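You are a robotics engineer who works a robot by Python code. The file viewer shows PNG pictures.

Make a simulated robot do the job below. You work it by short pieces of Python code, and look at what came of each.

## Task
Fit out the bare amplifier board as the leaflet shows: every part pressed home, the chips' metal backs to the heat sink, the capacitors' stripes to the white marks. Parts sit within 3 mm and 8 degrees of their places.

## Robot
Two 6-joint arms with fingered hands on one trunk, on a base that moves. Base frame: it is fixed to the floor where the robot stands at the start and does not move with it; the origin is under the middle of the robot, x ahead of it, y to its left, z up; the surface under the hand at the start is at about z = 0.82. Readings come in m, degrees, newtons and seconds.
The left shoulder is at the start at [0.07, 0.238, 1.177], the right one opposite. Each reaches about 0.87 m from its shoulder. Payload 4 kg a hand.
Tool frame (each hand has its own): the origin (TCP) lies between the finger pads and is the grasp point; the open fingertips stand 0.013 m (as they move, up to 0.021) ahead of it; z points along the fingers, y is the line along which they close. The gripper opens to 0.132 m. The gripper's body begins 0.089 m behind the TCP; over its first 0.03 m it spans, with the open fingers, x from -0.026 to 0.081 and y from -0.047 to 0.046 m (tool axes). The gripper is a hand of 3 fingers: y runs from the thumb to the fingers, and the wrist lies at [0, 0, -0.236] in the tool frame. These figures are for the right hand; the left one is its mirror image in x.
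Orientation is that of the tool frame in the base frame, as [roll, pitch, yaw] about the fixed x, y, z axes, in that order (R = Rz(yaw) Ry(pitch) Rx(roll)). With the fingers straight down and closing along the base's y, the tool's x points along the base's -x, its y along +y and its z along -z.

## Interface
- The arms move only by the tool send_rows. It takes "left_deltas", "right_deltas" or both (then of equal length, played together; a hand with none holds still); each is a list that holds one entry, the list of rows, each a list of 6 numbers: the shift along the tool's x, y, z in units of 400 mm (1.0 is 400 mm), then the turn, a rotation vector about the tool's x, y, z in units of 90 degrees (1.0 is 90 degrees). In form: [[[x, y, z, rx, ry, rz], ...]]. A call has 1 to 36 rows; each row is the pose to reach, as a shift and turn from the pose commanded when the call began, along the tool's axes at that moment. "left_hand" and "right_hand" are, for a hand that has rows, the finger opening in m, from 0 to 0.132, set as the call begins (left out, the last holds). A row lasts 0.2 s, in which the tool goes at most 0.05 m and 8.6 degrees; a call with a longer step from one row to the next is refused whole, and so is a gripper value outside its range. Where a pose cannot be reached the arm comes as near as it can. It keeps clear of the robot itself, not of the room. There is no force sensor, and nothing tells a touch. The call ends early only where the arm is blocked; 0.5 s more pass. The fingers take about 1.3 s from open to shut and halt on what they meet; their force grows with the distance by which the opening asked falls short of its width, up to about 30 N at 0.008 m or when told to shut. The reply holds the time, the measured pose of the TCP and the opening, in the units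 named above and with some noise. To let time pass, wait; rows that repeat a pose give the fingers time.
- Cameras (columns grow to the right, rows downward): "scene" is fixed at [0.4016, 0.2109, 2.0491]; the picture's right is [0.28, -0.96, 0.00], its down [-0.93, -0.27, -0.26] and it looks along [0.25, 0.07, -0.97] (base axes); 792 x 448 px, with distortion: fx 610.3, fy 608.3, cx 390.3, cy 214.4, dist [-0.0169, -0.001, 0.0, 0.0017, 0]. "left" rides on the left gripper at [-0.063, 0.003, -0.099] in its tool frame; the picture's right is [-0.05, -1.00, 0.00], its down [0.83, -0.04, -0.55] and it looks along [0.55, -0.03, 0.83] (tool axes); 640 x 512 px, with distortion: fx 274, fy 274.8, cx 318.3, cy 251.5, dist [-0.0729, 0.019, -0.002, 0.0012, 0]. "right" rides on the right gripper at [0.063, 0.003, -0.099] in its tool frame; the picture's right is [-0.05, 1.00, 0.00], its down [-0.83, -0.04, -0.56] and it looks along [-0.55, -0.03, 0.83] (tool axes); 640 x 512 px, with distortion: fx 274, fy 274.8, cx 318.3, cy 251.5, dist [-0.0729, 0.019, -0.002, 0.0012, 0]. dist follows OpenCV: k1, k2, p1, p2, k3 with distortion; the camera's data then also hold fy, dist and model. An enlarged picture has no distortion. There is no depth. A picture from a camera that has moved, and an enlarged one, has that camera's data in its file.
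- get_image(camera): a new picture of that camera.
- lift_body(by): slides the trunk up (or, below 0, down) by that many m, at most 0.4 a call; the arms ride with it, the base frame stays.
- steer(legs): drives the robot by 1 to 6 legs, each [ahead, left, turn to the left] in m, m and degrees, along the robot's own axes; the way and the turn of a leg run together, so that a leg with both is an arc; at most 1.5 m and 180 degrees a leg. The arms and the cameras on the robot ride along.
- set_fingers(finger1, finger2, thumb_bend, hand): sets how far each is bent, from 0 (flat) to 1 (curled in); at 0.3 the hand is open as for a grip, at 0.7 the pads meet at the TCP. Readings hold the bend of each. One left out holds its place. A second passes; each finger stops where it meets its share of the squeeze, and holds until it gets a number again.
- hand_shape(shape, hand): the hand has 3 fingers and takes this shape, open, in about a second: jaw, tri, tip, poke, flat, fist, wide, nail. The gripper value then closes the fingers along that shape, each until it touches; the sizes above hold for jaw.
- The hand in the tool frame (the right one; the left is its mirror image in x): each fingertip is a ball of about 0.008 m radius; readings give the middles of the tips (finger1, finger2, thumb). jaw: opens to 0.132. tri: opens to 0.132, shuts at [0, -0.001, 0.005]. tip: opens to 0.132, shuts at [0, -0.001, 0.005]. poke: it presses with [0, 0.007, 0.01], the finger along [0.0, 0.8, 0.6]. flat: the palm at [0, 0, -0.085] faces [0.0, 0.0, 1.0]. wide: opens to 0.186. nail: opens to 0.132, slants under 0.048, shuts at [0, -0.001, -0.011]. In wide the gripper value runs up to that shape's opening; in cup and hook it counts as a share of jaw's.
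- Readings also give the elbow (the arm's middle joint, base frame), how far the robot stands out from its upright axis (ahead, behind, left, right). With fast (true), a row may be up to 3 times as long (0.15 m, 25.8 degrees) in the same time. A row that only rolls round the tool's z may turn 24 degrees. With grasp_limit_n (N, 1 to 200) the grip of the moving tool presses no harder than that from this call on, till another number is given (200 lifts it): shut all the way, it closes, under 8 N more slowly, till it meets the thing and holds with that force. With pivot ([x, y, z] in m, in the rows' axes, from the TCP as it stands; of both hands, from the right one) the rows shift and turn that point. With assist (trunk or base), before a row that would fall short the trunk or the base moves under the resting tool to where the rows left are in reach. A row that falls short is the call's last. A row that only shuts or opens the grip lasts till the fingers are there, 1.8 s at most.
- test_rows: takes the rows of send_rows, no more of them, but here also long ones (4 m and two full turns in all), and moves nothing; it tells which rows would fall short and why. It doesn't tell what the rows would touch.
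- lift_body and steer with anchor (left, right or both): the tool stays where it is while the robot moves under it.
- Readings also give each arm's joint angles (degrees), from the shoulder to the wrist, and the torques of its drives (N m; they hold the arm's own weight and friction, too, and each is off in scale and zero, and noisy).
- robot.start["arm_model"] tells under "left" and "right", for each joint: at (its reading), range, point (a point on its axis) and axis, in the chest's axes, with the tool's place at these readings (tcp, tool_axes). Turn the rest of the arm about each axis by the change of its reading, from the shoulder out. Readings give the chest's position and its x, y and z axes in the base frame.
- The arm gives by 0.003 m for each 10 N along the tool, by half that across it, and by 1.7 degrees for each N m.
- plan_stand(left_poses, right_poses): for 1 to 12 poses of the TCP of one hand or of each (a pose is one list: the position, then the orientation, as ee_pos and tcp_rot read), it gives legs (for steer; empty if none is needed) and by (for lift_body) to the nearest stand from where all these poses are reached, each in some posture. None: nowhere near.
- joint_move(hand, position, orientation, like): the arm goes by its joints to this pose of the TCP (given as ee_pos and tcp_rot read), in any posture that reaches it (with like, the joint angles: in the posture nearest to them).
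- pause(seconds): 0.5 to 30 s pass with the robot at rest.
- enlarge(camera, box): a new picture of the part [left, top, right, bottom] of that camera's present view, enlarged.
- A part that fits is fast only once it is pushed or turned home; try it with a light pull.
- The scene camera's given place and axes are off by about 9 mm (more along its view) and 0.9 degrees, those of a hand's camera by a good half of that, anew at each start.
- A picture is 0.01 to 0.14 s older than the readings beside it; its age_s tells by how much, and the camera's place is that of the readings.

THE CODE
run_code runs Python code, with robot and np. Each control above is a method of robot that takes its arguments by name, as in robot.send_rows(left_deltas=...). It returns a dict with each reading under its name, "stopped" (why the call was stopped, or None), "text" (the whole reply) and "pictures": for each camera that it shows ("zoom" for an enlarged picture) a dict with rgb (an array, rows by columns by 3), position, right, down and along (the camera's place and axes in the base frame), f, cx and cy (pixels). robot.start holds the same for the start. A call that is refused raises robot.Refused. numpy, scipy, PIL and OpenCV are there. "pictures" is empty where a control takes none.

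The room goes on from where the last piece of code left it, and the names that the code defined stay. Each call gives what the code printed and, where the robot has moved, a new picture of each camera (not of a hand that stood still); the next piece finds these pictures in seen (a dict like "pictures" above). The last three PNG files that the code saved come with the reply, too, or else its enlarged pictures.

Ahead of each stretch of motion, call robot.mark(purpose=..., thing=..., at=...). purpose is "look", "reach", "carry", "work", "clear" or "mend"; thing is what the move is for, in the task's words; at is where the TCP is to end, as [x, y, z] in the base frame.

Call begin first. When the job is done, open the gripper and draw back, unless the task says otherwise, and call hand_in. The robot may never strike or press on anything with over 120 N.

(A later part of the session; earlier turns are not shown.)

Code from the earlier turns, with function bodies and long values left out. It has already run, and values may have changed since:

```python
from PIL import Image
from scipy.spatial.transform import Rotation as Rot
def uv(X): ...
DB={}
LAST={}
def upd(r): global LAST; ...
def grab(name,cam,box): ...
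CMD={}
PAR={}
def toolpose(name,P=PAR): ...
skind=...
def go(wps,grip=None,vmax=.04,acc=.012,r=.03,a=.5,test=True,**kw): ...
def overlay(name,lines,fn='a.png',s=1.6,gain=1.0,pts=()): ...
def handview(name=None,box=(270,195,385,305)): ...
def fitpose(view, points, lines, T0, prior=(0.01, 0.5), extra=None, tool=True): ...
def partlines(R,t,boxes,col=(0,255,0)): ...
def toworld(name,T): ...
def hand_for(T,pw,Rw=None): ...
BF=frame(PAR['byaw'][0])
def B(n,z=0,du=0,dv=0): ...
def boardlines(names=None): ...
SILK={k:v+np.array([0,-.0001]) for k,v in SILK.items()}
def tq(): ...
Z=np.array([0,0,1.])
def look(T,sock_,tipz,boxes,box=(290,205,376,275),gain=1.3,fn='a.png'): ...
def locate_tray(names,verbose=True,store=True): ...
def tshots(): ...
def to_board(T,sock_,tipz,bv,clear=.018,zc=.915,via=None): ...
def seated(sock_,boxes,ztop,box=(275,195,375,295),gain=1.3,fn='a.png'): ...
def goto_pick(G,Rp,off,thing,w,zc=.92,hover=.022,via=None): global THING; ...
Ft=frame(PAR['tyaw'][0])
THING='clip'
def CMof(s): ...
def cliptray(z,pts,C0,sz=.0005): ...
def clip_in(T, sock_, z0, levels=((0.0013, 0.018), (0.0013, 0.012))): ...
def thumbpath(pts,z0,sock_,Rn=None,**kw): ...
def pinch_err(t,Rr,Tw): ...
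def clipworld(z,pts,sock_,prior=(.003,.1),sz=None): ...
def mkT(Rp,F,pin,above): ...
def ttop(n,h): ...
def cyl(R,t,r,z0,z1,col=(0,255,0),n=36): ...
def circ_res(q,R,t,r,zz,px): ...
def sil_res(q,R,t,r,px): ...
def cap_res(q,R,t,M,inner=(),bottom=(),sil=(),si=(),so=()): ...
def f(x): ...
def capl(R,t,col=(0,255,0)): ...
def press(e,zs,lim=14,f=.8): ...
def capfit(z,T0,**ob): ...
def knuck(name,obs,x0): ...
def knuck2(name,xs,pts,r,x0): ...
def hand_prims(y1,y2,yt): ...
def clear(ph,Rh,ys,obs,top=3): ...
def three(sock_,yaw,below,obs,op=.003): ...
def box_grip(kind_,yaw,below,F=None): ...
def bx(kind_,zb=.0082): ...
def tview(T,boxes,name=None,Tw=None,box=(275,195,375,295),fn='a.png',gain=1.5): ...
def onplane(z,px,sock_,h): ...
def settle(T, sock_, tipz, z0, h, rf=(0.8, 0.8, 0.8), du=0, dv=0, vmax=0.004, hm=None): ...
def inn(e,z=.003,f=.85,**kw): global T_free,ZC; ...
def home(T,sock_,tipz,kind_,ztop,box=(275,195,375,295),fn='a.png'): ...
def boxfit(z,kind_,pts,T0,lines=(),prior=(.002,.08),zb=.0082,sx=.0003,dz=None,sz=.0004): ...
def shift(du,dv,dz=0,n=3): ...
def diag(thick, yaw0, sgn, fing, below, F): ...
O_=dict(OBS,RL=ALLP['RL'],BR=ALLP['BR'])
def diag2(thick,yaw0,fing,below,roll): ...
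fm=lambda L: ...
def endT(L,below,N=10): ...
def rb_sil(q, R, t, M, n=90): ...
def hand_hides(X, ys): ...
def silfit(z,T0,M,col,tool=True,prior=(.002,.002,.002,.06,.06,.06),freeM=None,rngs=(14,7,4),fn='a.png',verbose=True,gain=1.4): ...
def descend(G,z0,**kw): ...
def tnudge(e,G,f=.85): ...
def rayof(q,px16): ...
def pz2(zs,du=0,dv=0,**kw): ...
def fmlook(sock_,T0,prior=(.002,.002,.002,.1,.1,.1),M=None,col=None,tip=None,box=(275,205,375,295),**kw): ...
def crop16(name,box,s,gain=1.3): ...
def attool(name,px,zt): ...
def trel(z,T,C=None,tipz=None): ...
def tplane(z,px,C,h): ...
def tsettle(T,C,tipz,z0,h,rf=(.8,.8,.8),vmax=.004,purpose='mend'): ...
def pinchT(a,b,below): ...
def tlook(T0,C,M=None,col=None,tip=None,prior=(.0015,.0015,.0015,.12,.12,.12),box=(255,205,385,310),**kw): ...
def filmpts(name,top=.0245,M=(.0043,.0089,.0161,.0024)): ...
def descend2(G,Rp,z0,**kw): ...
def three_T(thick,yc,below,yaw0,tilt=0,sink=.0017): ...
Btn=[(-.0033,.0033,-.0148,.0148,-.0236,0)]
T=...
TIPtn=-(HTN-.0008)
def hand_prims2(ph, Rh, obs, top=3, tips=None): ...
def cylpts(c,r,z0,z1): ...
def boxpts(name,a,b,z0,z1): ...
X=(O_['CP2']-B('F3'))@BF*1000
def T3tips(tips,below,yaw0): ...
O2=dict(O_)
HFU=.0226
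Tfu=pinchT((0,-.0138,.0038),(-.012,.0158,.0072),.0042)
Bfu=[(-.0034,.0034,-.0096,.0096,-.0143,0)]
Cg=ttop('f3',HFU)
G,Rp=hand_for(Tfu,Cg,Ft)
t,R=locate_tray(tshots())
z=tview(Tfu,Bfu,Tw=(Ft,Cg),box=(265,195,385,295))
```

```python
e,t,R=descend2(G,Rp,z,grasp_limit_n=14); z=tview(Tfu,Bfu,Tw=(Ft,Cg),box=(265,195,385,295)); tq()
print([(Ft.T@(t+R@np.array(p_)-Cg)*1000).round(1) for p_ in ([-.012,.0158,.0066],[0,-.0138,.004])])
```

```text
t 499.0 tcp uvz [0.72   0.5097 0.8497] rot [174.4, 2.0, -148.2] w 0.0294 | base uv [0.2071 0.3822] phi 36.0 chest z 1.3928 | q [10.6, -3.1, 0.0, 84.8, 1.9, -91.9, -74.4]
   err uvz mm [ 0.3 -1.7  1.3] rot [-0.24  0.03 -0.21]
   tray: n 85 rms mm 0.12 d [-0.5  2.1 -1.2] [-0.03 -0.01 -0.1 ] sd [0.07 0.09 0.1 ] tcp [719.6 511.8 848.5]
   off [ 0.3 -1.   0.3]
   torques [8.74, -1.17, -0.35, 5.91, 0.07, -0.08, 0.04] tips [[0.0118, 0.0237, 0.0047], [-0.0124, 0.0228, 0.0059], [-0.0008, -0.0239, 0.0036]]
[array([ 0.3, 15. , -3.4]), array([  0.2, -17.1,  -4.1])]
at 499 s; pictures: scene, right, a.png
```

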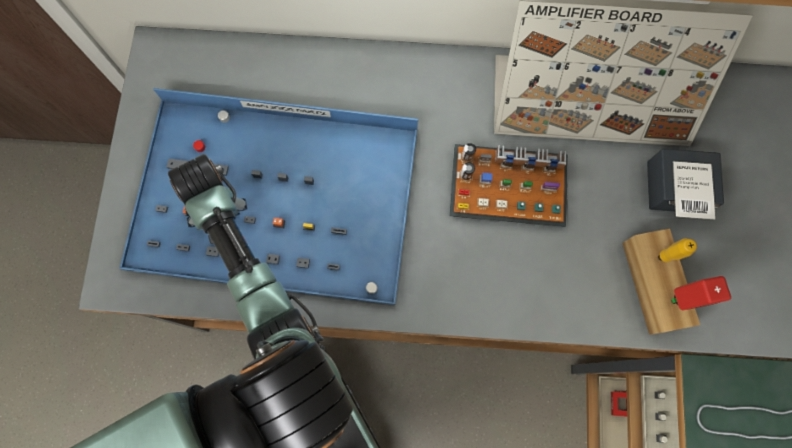

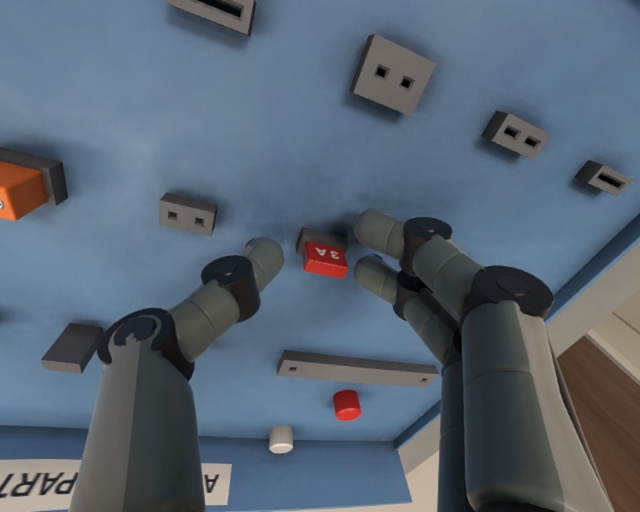

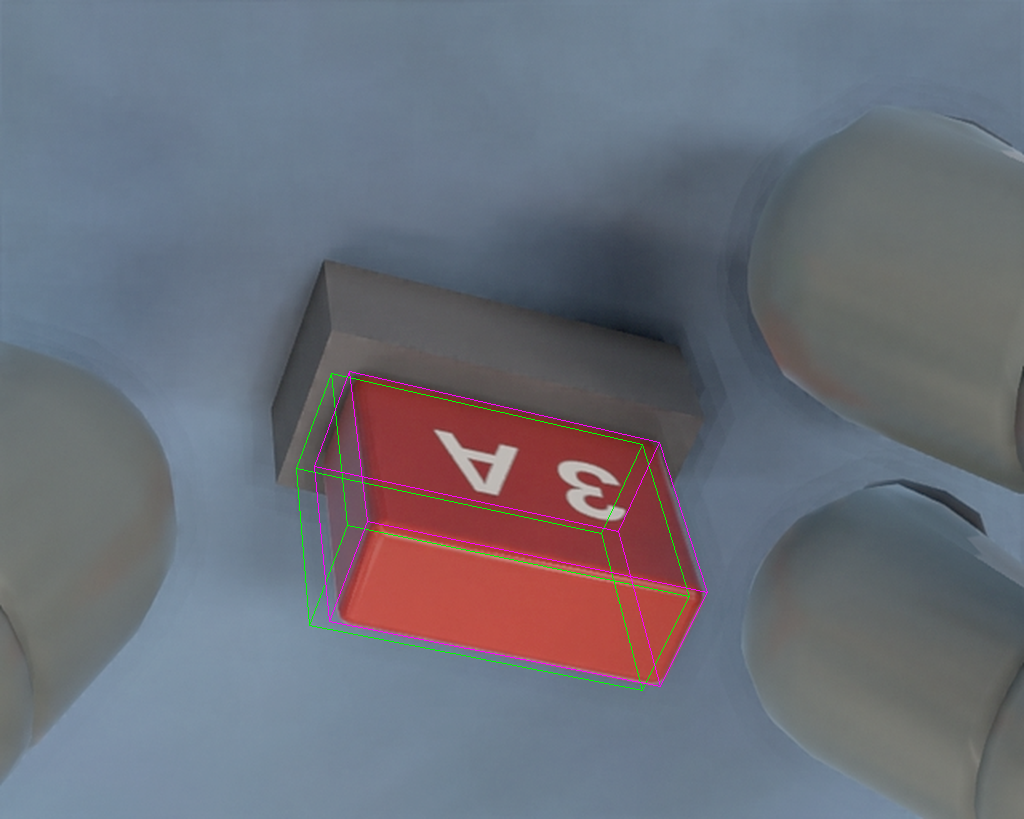

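```python
r=upd(robot.set_fingers(finger2=.70,thumb_bend=.678,hand='right')); print(r['right_bend'],r['right_gripper_width']); tq()
t,R=locate_tray(tshots()); T=(R.T@Ft,R.T@(Cg-t)); z=tview(T,Bfu,box=(270,200,385,292),gain=1.6)
```

```text
[0.61, 0.65, 0.67] 0.024
   torques [8.73, -0.11, -0.27, 5.04, -0.33, -0.17, 0.06] tips [[0.0118, 0.0237, 0.0047], [-0.0126, 0.0153, 0.0062], [-0.0003, -0.0143, 0.0048]]
   tray: n 84 rms mm 0.12 d [-0.6  1.9 -0.8] [-0.07  0.02 -0.17] sd [0.07 0.09 0.11] tcp [719.4 512.4 848.5]
at 500 s; pictures: scene, right, a.png
```

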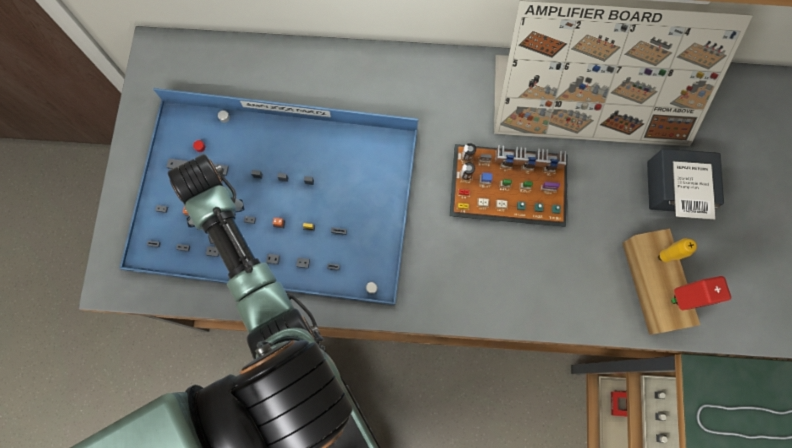

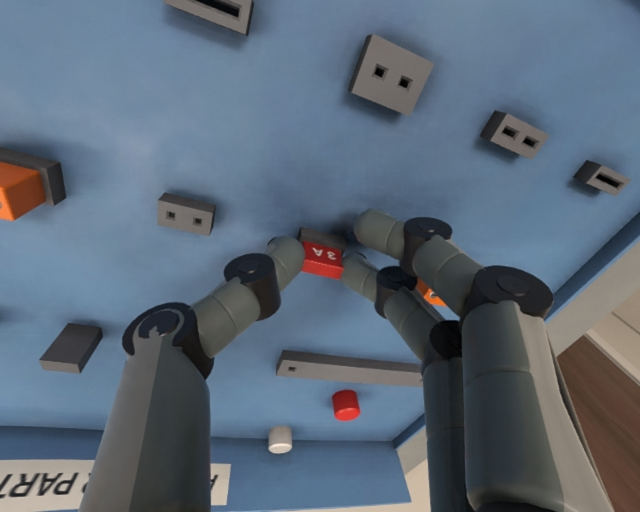

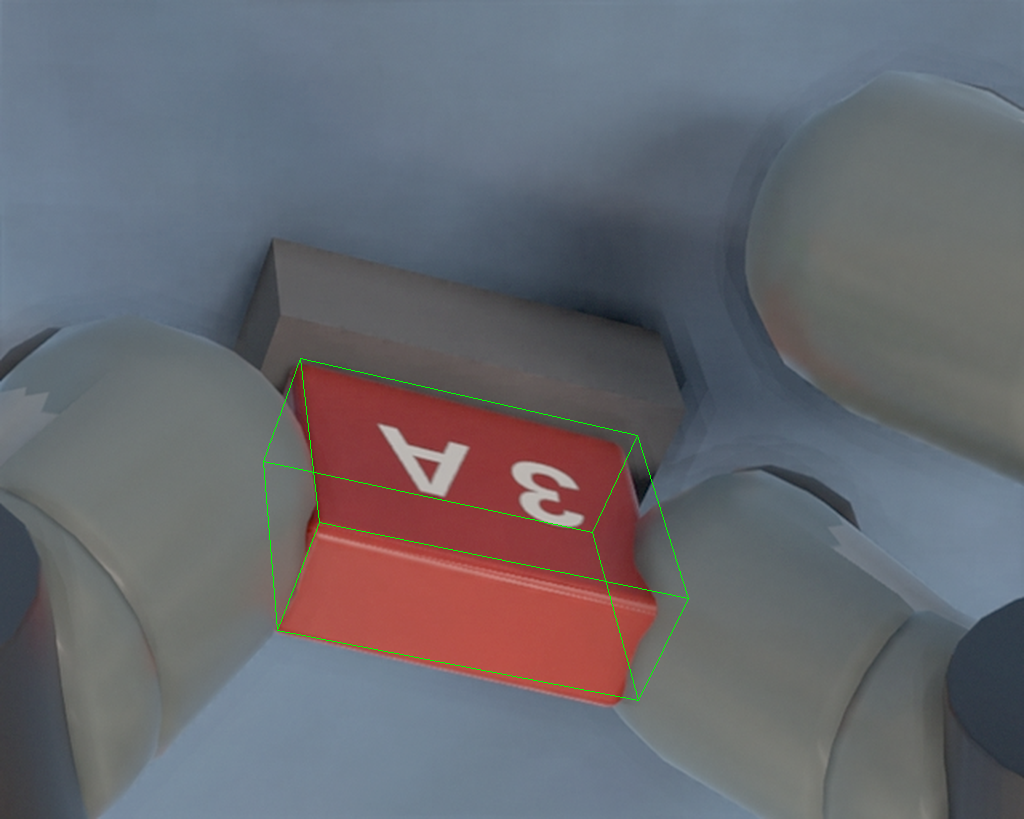

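```python
p=CMD['p'].copy(); R=CMD['R']; d=Ft@np.array([0,.0008,0]); robot.mark(purpose='carry',thing=THING,at=list((p+d)*[1,1,0]+Z*.925))
go([(p+d+Z*.003,R),((p+d)*[1,1,0]+Z*.925,R)],vmax=.018,acc=.003,a=0,r=.001,test=False); tq(); print(LAST['right_bend'])
z=handview(box=(270,200,385,292)); overlay(z,partlines(*toworld(z,T),Bfu),'a.png',gain=1.6); Image.fromarray(np.clip(DB[z]['rgb']*1.6,0,255).astype(np.uint8)).resize((1024,819),Image.BICUBIC).save('b.png')
```

```text
t 502.5 tcp uvz [0.7198 0.5117 0.9251] rot [174.4, 2.1, -148.0] w 0.0238 | base uv [0.2071 0.3822] phi 36.0 chest z 1.3928 | q [12.4, -3.8, 0.0, 96.4, 1.2, -105.2, -73.9]
   err uvz mm [ 0.1 -0.6  0.1] rot [-0.21 -0.06 -0.01]
   torques [9.85, -1.32, -0.31, 5.38, 0.09, -0.12, 0.1] tips [[0.0118, 0.0237, 0.0047], [-0.0121, 0.0156, 0.0079], [-0.0003, -0.0143, 0.0048]]
[0.61, 0.64, 0.67]
at 503 s; pictures: scene, right, a.png, b.png
```

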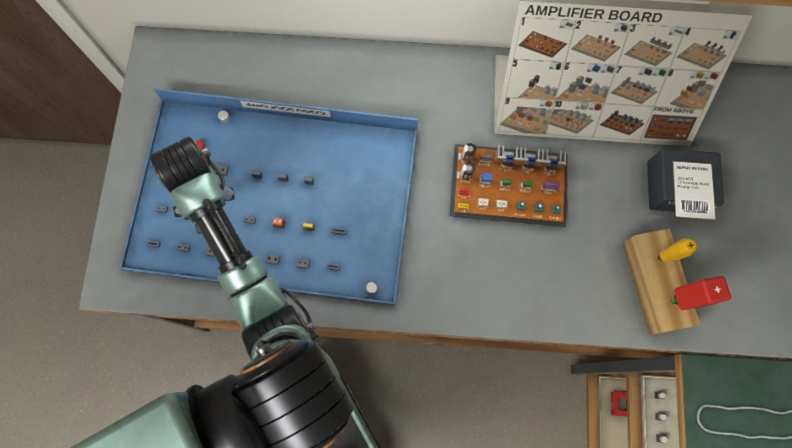

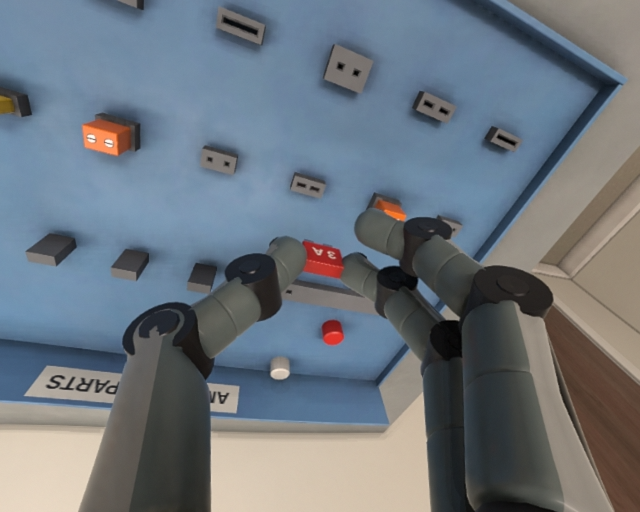

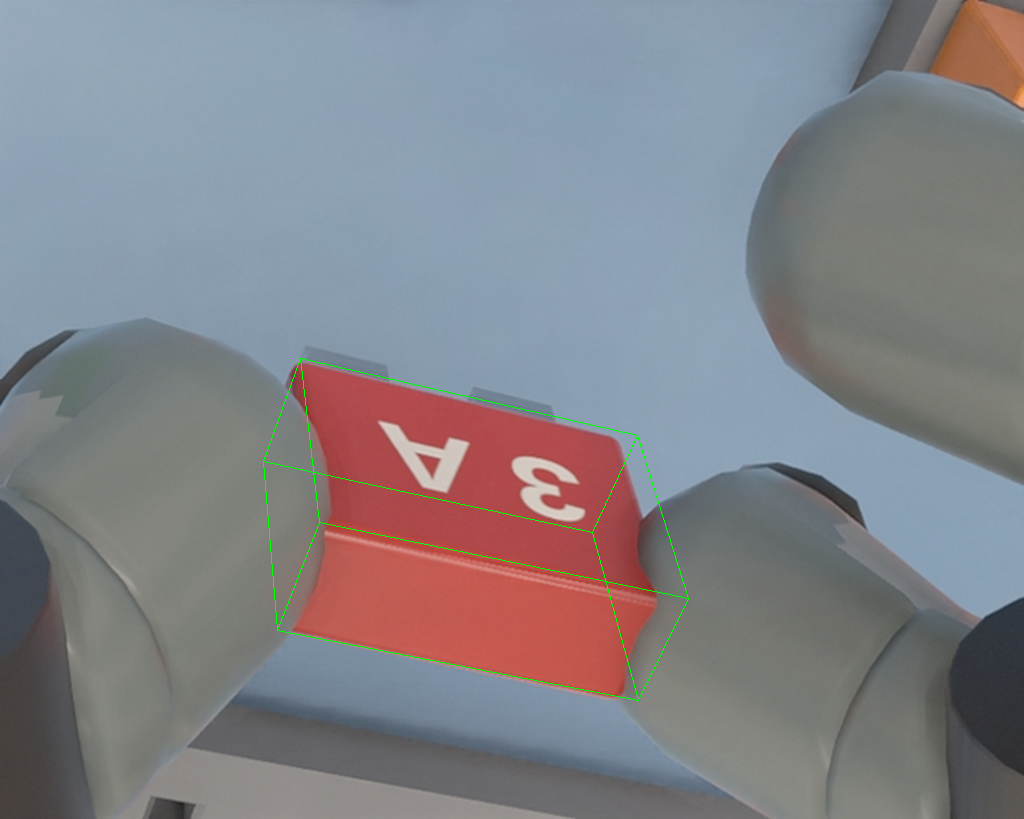

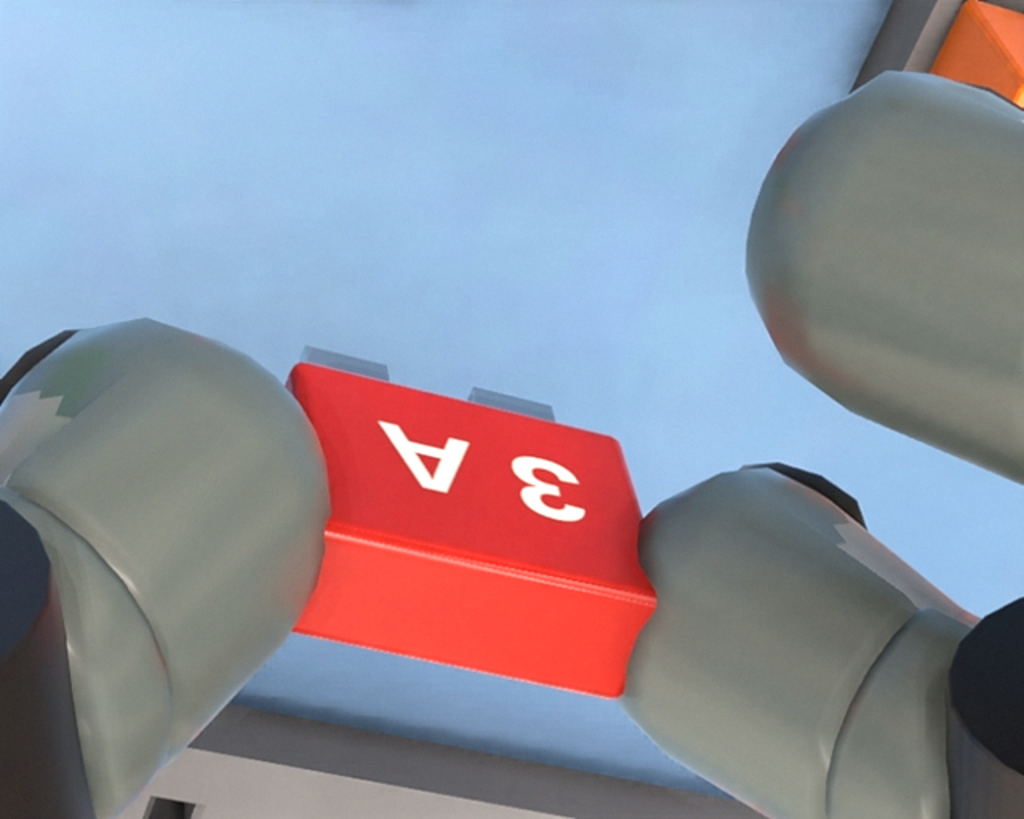

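```python
PAR['b_fuse']=np.array([.0033,.0094,HFU]); TIPfu=-(HFU-.0008)
def fusefit(z,T0,c,lines,blades,dz=0.,sz=.0006):
    a,b,h=PAR['b_fuse']; C=lambda k:((a if k[1]=='+' else -a),(b if k[2]=='+' else -b),(0 if k[0]=='t' else .0083-h))
    P=[(C(k),px) for k,px in c.items()]+[((-.0005,y,TIPfu),px) for y,px in zip((-.0075,-.0025,.0025,.0075),blades)]
    T=fitpose(z,P,[(C(k1),C(k2),px) for k1,k2,pp in lines for px in pp],T0,prior=(.002,.15),extra=lambda R,t:[((T0[0].T@(t-T0[1]))[2]-dz)/sz])
    print('turn',np.degrees(Rot.from_matrix(T0[0].T@T[0]).as_rotvec()).round(1),'shift',(T0[0].T@(T[1]-T0[1])*1000).round(1),'tips',[(T[0].T@(np.array(x)-T[1])*1000).round(1) for x in LAST['right_fingertips']]); return T
T=fusefit(z,T,{'b--':(296,360),'b-+':(619,436),'t-+':(660,601),'t++':(621,700)},[('t--','t-+',[(335,532),(500,567)]),('t+-','t++',[(300,633),(450,664)])],[(305,346),(387,365),(473,387),(552,406)])
Bfu=[(-.0033,.0033,-.0094,.0094,-.0143,0),(-.0005,.0005,-.0075,-.0025,TIPfu,-.0143),(-.0005,.0005,.0025,.0075,TIPfu,-.0143)]
overlay(z,partlines(*toworld(z,T),Bfu),'b.png',gain=1.6)
ph,Rh=hand_for(T,B('F3',HFU)); print(Rot.from_matrix(Rh).as_euler('xyz',degrees=True),clear(ph,Rh,[x[1] for x in LAST['right_fingertips']],O_))
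```

```text
res [-2.2  2.7  0.8  3.2  2.  -0.4 -1.7 -0.1 -0.3 -0.8  0.9 -0.3 -0.5 -1.5  0.7 -1.3  1.6  1.2 -0.7 -0.6 -0.3 -0.5  0.4 -0.1 -0.2 -0.1 -1.5]
t mm [-6.7  0.8  2.5] sd [0.3 0.1 0.4] rot sd [0.3 0.3 0.4]
turn [ 1.5 -1.   0.4] shift [ 0.8 -0.6 -0.9] tips [array([-25.6,  14.6,  -0.6]), array([-0.5, 16.1, -4.1]), array([ -0.5, -16.2,  -3.6])]
[ 175.4255    0.5821 -147.1923] [(np.float64(12.5), 'RL', 'th dip'), (np.float64(19.5), 'CP2', 'th dip'), (np.float64(39.2), 'FM1', 'th prox')]
at 503 s; pictures: b.png
```

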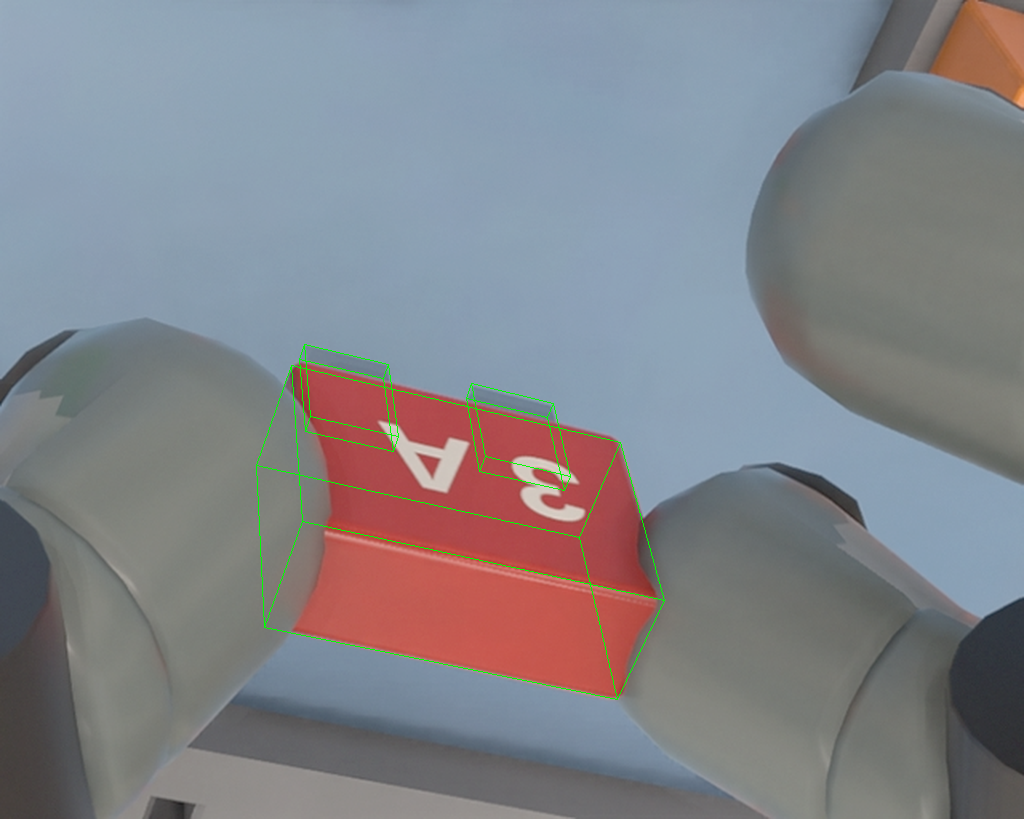

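```python
to_board(T,'F3',TIPfu,.27,clear=.013,zc=.925); tq(); print(LAST['right_bend'])
e,rv,z=look(T,'F3',TIPfu,Bfu,box=(270,195,385,287),fn='a.png',gain=1.5)
```

```text
t 504.4 tcp uvz [0.7098 0.4037 0.9261] rot [174.1, 2.0, -148.0] w 0.0239 | base uv [0.1987 0.2728] phi 35.8 chest z 1.3949 | q [12.3, -3.5, 0.0, 96.4, 1.9, -105.0, -73.8]
t 508.7 tcp uvz [0.8152 0.016  0.8801] rot [175.2, 0.6, -147.3] w 0.0239 | base uv [0.1988 0.273 ] phi 35.9 chest z 1.3933 | q [-15.5, 61.2, 0.0, 80.5, 68.8, -69.0, -86.0]
   err uvz mm [-1.1  0.7 -1.8] rot [ 0.22  0.07 -0.11]
   torques [3.66, 12.79, -0.42, 2.22, 0.05, 0.01, 0.09] tips [[0.0118, 0.0237, 0.0047], [-0.0121, 0.0156, 0.0079], [-0.0003, -0.0143, 0.0048]]
[0.61, 0.64, 0.67]
   located: n 162 rms mm 0.07 d [0.2 0.5 0.4] [-0.03 -0.48 -0.25] sd [0.05 0.07 0.12] tcp [815.5  16.5 880.5]
   tip rel socket mm [-0.7  1.3 19.7] rot [ 0.2 -0.4 -0.4]
   view r228_z
at 509 s; pictures: scene, right, left, a.png
```

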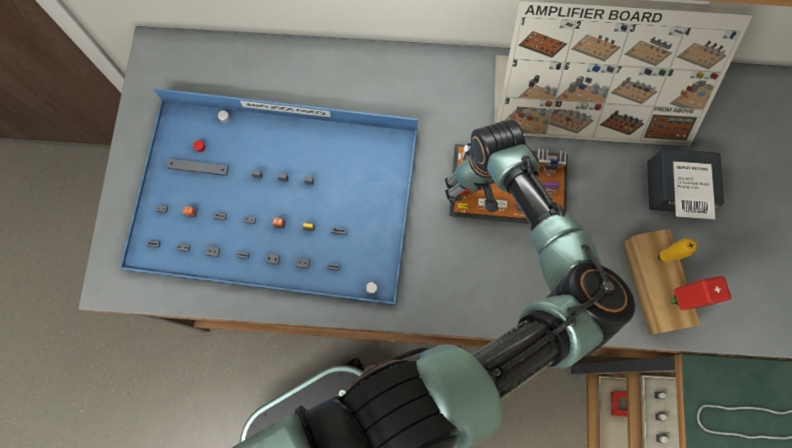

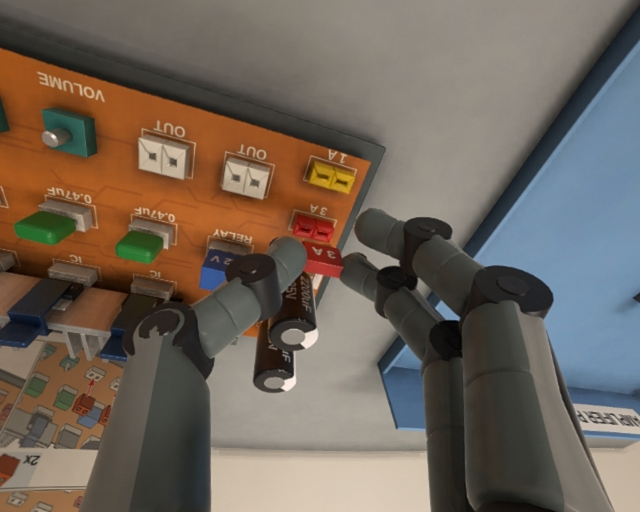

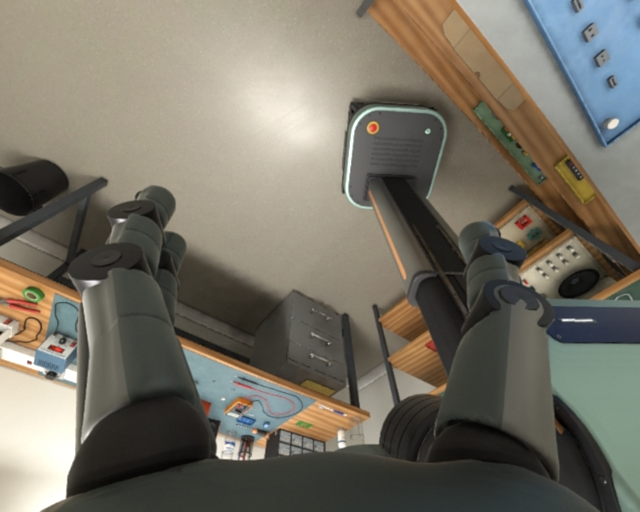

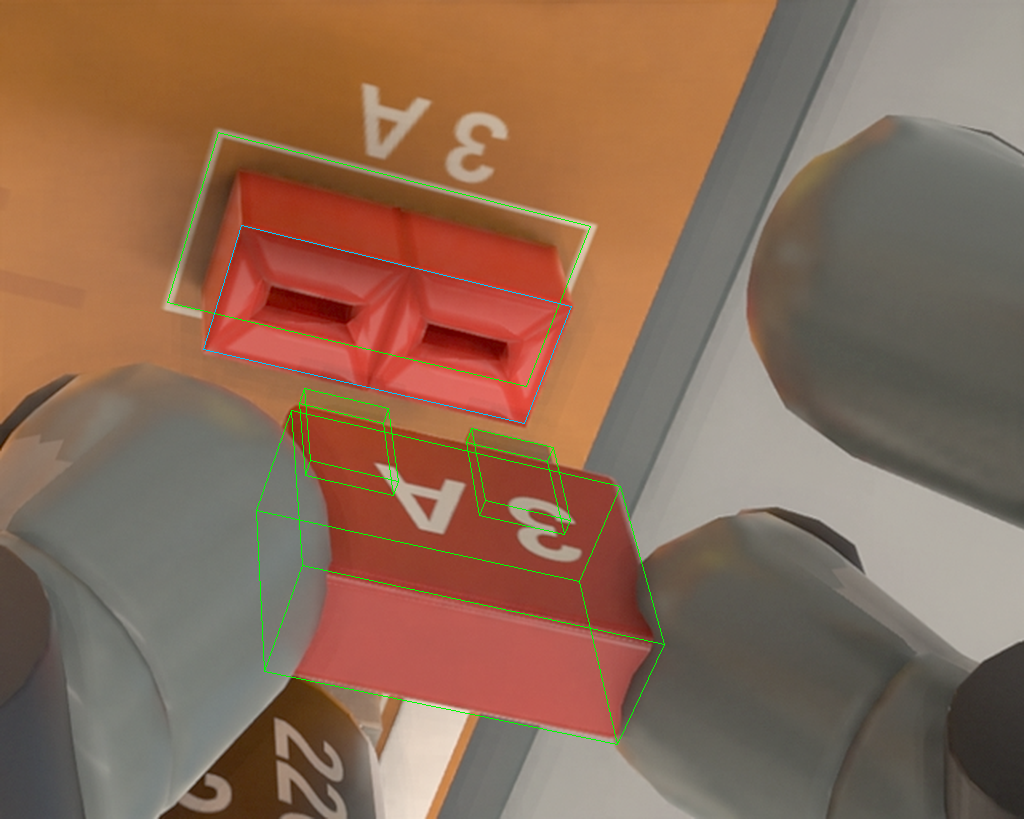

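```python
settle(T,'F3',TIPfu,z,.0093,rf=(.6,.6,.6))
e,rv,z=look(T,'F3',TIPfu,Bfu,box=(270,195,385,287),fn='a.png',gain=1.7)
```

```text
t 509.9 tcp uvz [0.8179 0.0139 0.8706] rot [175.3, 0.6, -146.9] w 0.0239 | base uv [0.1988 0.273 ] phi 35.8 chest z 1.3933 | q [-13.7, 58.7, 0.0, 78.2, 66.8, -69.5, -88.4]
   err uvz mm [ 0.8 -0.  -1. ] rot [ 0.24 -0.22  0.08]
   located: n 140 rms mm 0.07 d [-1.7  1.  -1.2] [ 0.04 -0.33 -0.14] sd [0.04 0.05 0.11] tcp [816.2  15.  869.4]
   tip rel socket mm [-0.  -0.2  8.5] rot [ 0.2 -0.3  0.2]
   view r229_z
at 510 s; pictures: scene, right, a.png
```

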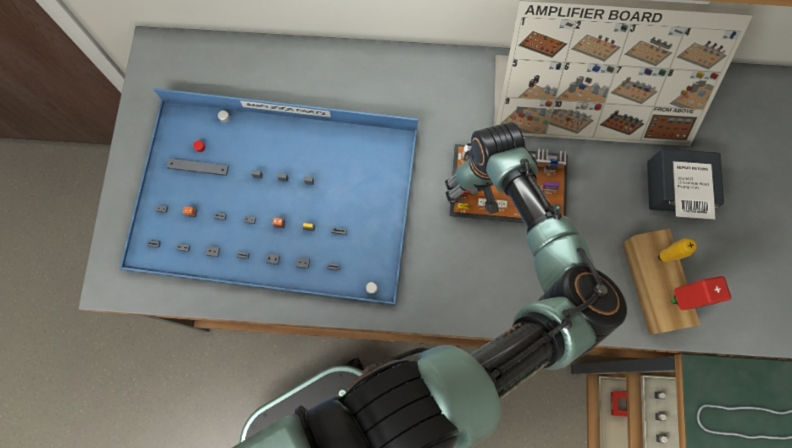

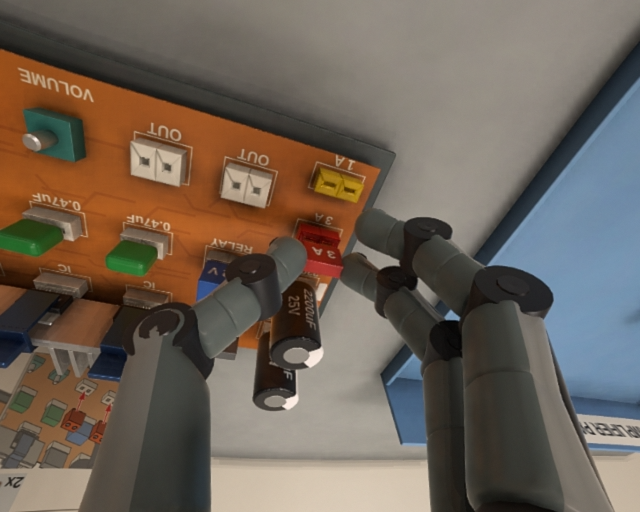

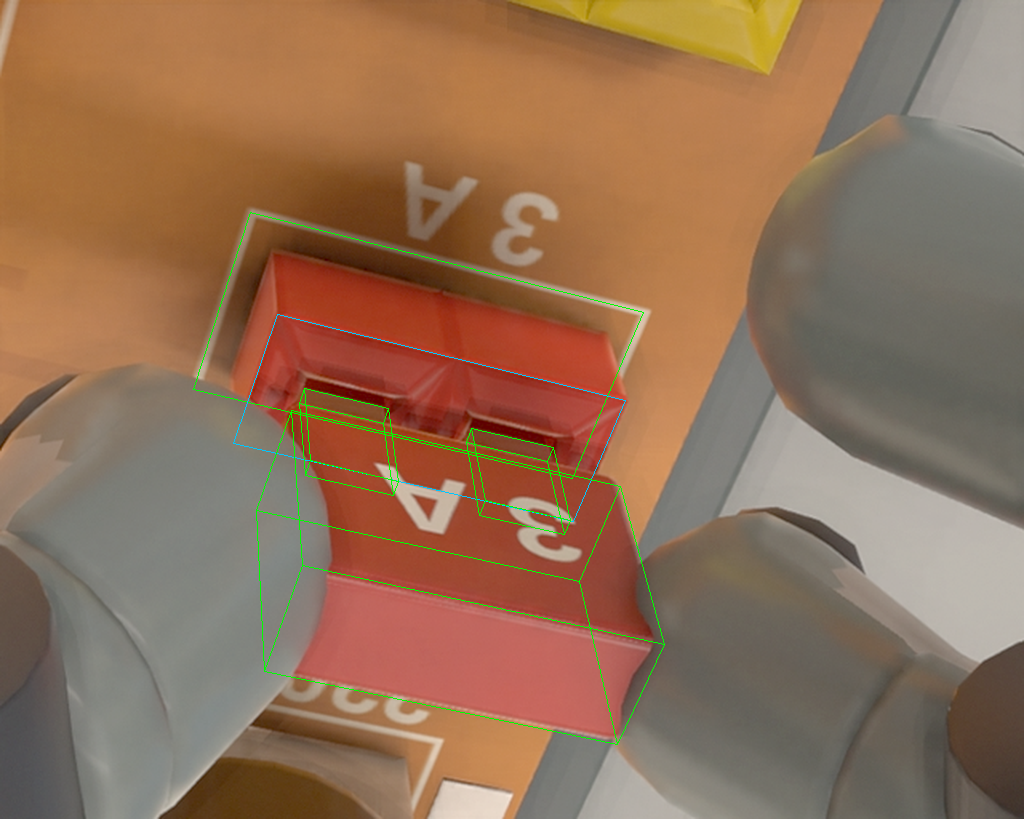

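```python
inn(e,.003); tq()
e,rv,z=look(T,'F3',TIPfu,Bfu,box=(270,195,385,287),fn='a.png',gain=1.7)
```

```text
t 511.1 tcp uvz [0.8162 0.0139 0.8671] rot [175.3, 0.7, -146.9] w 0.0236 | base uv [0.1988 0.273 ] phi 35.8 chest z 1.3951 | q [-13.2, 58.0, 0.0, 77.4, 66.2, -69.6, -89.0]
   err uvz mm [-0.9 -0.2  1.1] rot [ 0.27 -0.31  0.08]
   hand pushes with uvz N [-0.2 -0.3 -2.8]
   torques [3.06, 11.28, -0.27, 1.34, -0.04, -0.05, 0.04] tips [[0.0118, 0.0237, 0.0047], [-0.0121, 0.0156, 0.0079], [-0.0003, -0.0143, 0.0048]]
   located: n 133 rms mm 0.06 d [ 0.3  0.8 -1.1] [ 0.01 -0.32 -0.12] sd [0.04 0.05 0.11] tcp [816.5  14.8 866. ]
   tip rel socket mm [ 0.3 -0.4  5.2] rot [ 0.2 -0.4  0.2]
   view r230_z
at 511 s; pictures: scene, right, a.png
```

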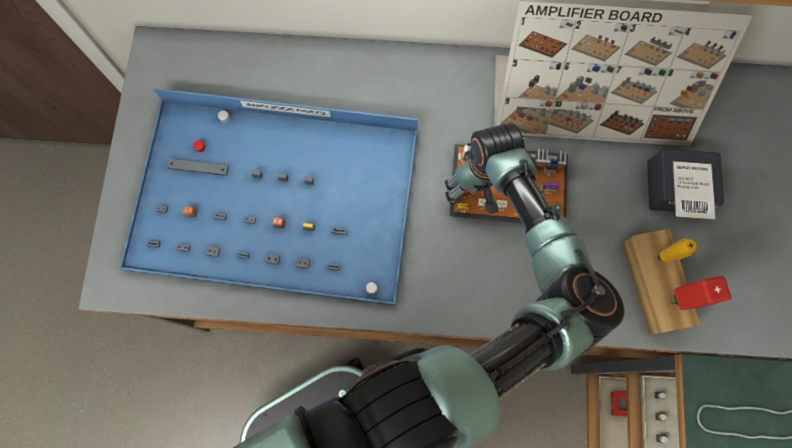

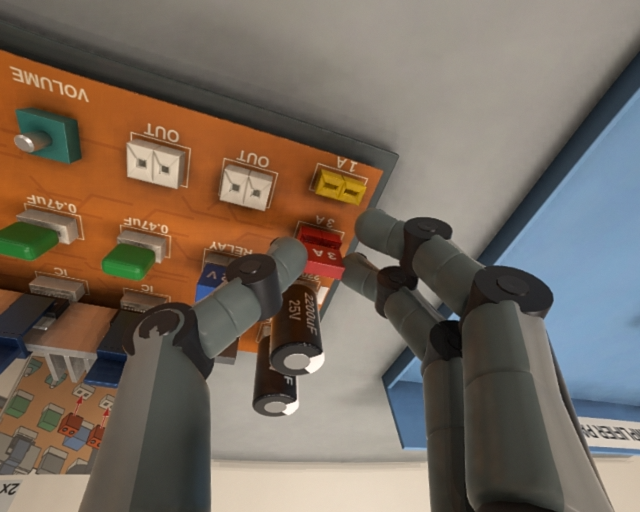

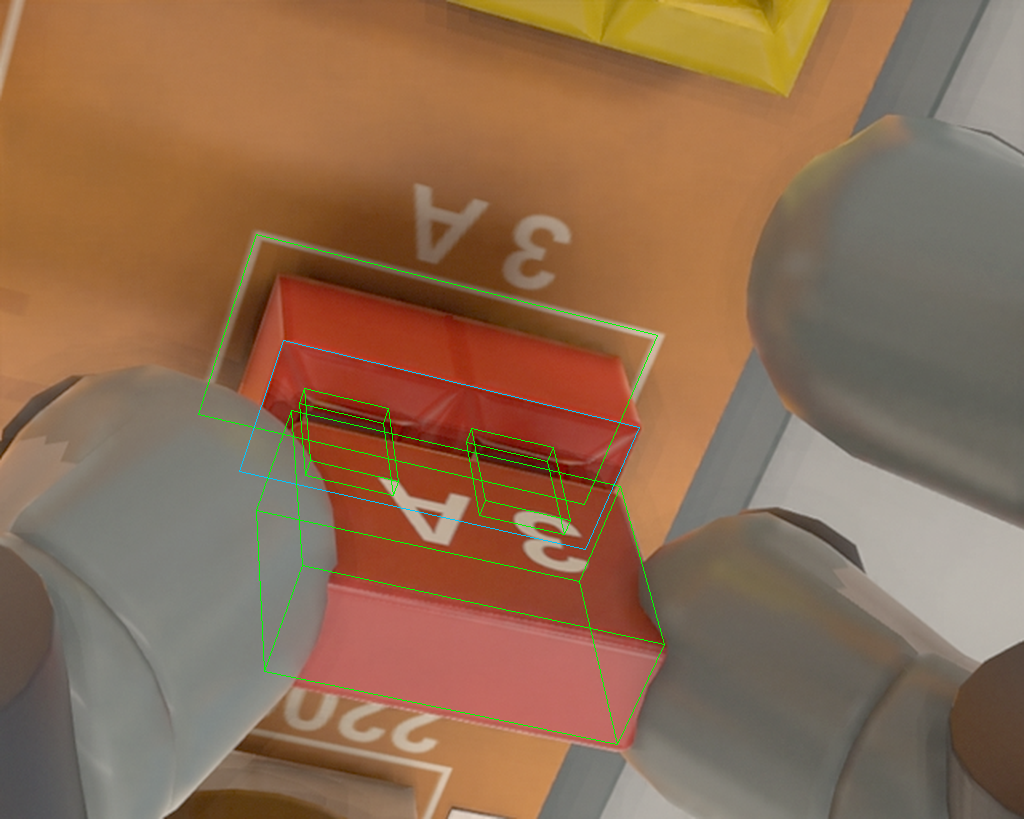

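```python
pz2([1.8,.4,-1,-2.4,-3.8,-4.6],du=-.3,dv=0); tq()
e,rv,z=look(T,'F3',TIPfu,Bfu,box=(270,195,385,287),fn='a.png',gain=1.7)
overlay(z,partlines(BF,B('F3',.0229),Bfu[:1])+boardlines(['F3']),'b.png',gain=1.7)
```

```text
t 512.7 tcp uvz [0.8176 0.0142 0.8568] rot [175.3, 0.6, -146.9] w 0.0247 | base uv [0.1988 0.273 ] phi 35.8 chest z 1.395 | q [-11.7, 56.0, 0.0, 75.7, 64.4, -69.9, -90.1]
   err uvz mm [ 0.8  0.  -1.6] rot [ 0.24 -0.22  0.08]
   hand pushes with uvz N [-0.5  0.3  0.2]
   torques [3.91, 11.7, -0.38, 2.39, -0.08, -0.11, 0.06] tips [[0.0118, 0.0237, 0.0047], [-0.012, 0.0115, 0.0065], [-0.0003, -0.0155, 0.0047]]
   located: n 126 rms mm 0.06 d [-0.4  1.4  0.1] [ 0.05 -0.32 -0.16] sd [0.04 0.04 0.11] tcp [817.2  15.5 856.9]
   tip rel socket mm [ 1.   0.4 -3.9] rot [ 0.2 -0.3  0.1]
   view r231_z
at 513 s; pictures: scene, right, a.png, b.png
```

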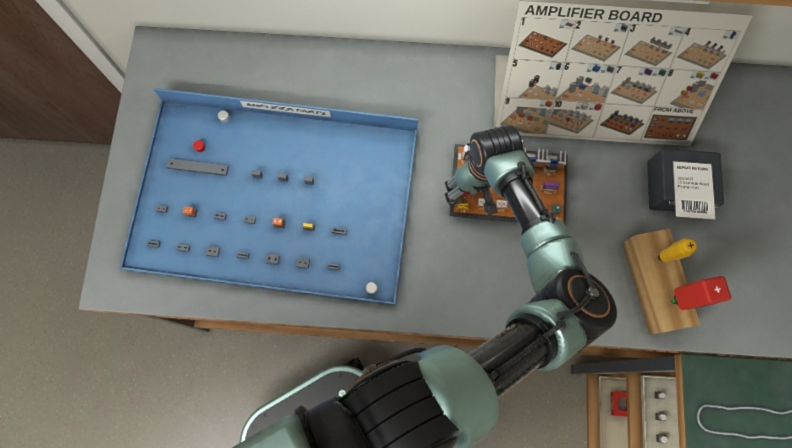

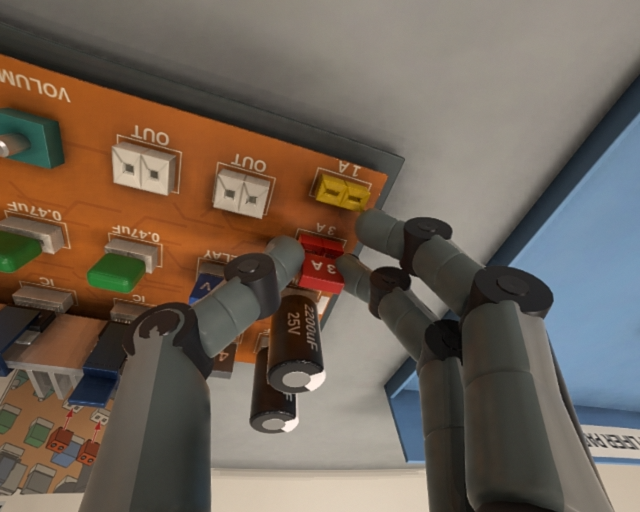

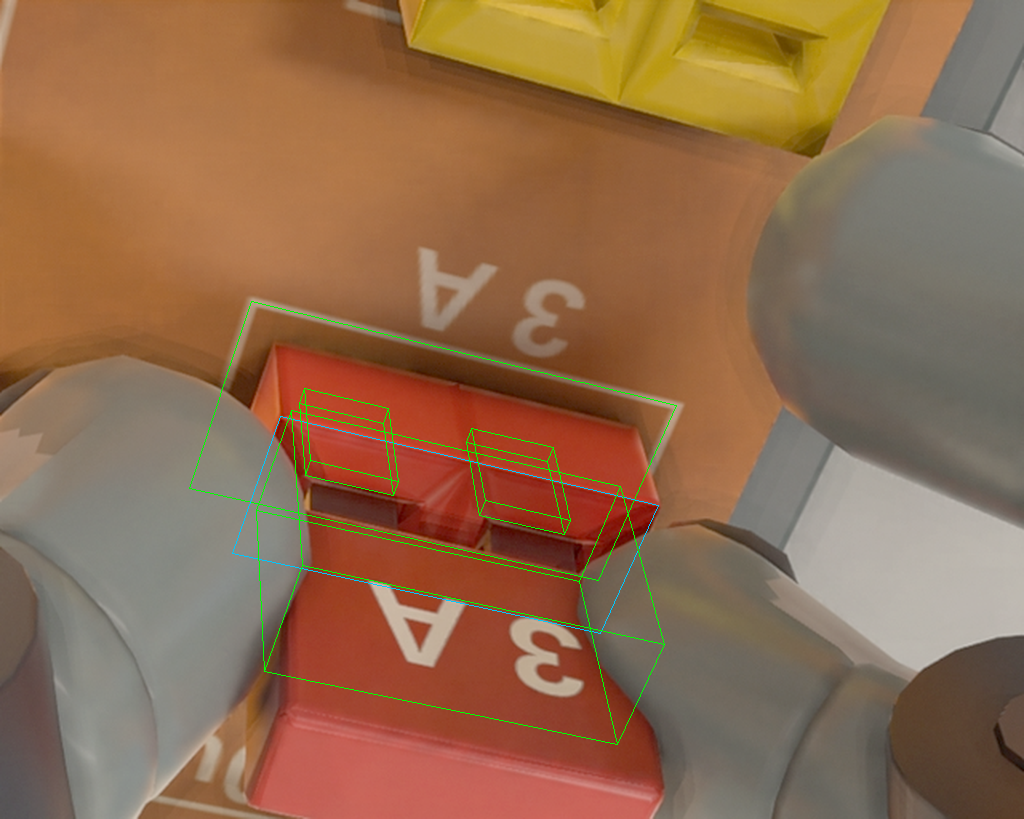

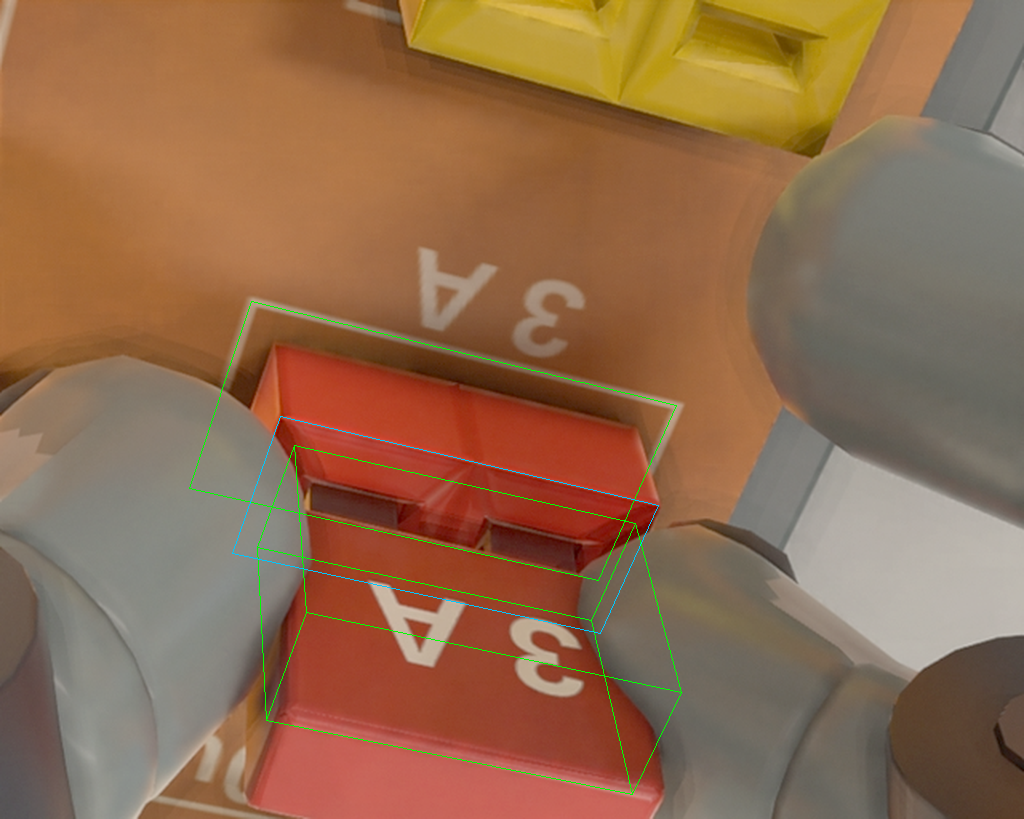

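```python
grab(z,'right',[270,215,385,307]); t,R=toolpose(z); T0=(R.T@BF,R.T@(B('F3',.006-TIPfu)-t))
overlay(z,partlines(BF,B('F3',.006-TIPfu),Bfu)+boardlines(['F3']),'a.png',gain=1.7)
for p_ in LAST['right_fingertips']:
    X=BF.T@(t+R@np.array(p_)-B('F3'))*1000; hs=(SILK[skind['F3']]-.0018)*1000
    d=np.maximum(np.abs(X-[0,0,4])-[hs[0],hs[1],4],0); print(X.round(1),'to socket',np.linalg.norm(d).round(1),hs)
print(LAST['right_bend'])
crop16('r228_z',(220,230,560,420),5,gain=2.2).save('b.png')
```

```text
[-24.7  14.9  17.2] to socket 22.8 [ 4.3817 10.4341]
[ 1.8 12.5 14.8] to socket 7.1 [ 4.3817 10.4341]
[  0.9 -17.   14.3] to socket 9.0 [ 4.3817 10.4341]
[0.61, 0.67, 0.67]
at 513 s; pictures: a.png, b.png
```

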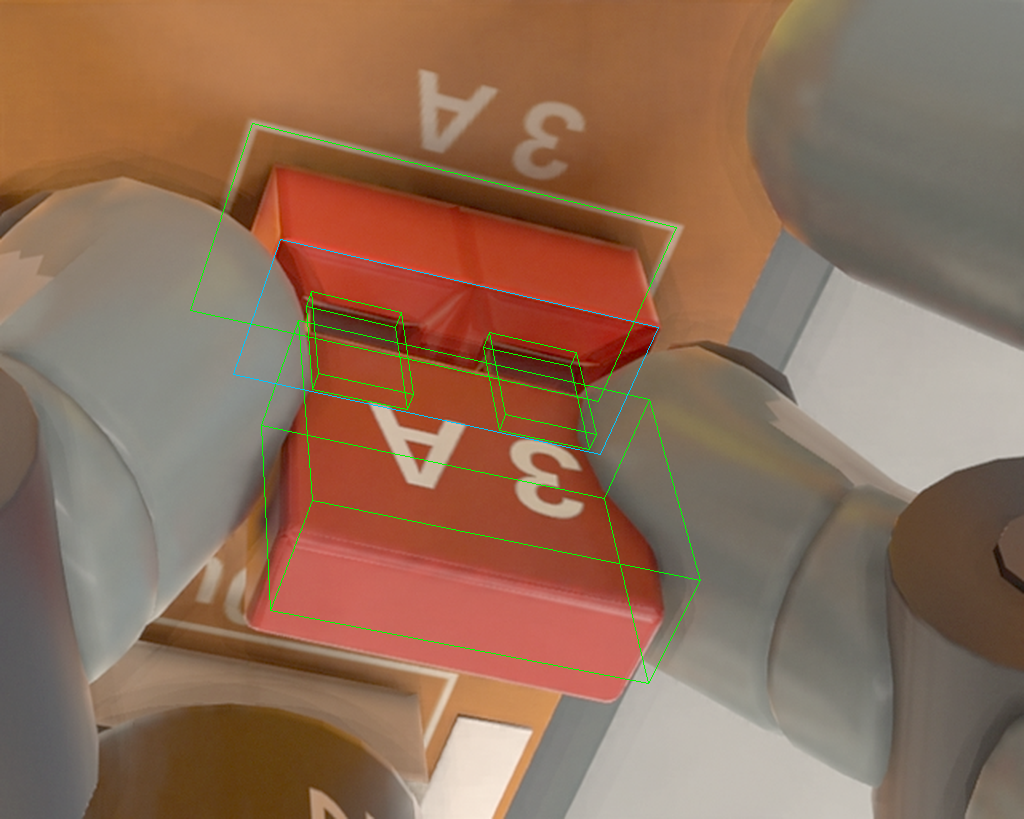

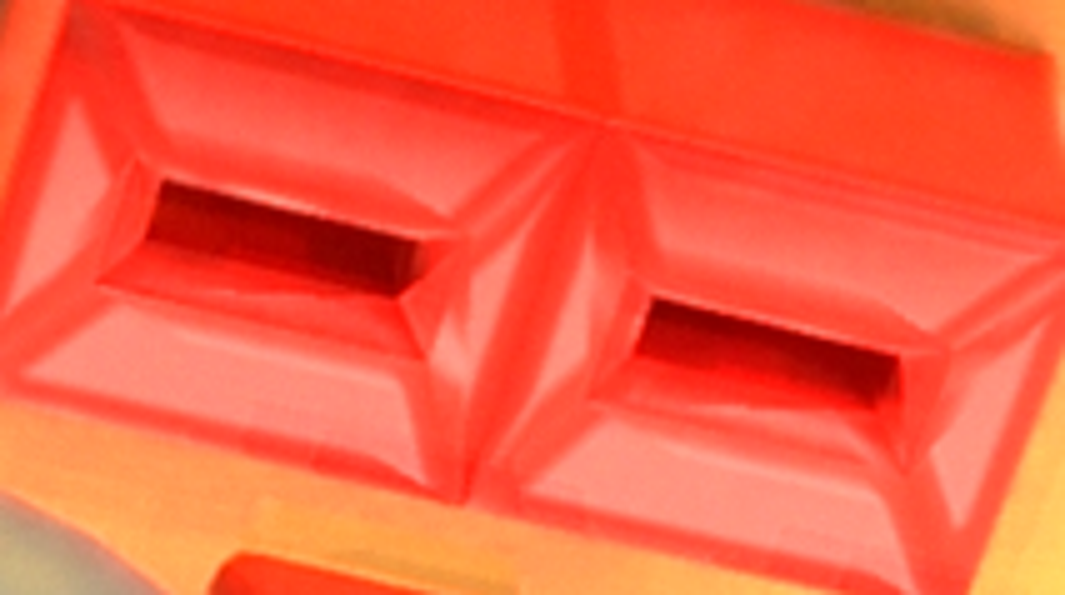

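```python
p=CMD['p'].copy(); R=CMD['R']; robot.mark(purpose='mend',thing=THING,at=list(p*[1,1,0]+Z*.925))
go([(p*[1,1,0]+Z*.925,R)],vmax=.016,acc=.002,a=0,test=False); tq(); print(LAST['right_bend'])
z=handview(box=(270,215,385,307)); Image.fromarray(np.clip(DB[z]['rgb']*1.5,0,255).astype(np.uint8)).resize((1024,819),Image.BICUBIC).save('b.png')
```

```text
t 515.3 tcp uvz [0.8164 0.0134 0.9235] rot [175.3, 0.6, -146.9] w 0.023 | base uv [0.1988 0.273 ] phi 35.9 chest z 1.3927 | q [-23.2, 73.0, 0.0, 86.3, 79.6, -64.3, -81.9]
   err uvz mm [-0.3 -0.7 -1.5] rot [ 0.24 -0.22  0.08]
   torques [4.04, 12.41, -0.24, 0.97, 0.07, -0.14, 0.04] tips [[0.0118, 0.0237, 0.0047], [-0.0124, 0.0131, 0.007], [0.0003, -0.0125, 0.0036]]
[0.61, 0.66, 0.67]
at 515 s; pictures: scene, right, b.png
```

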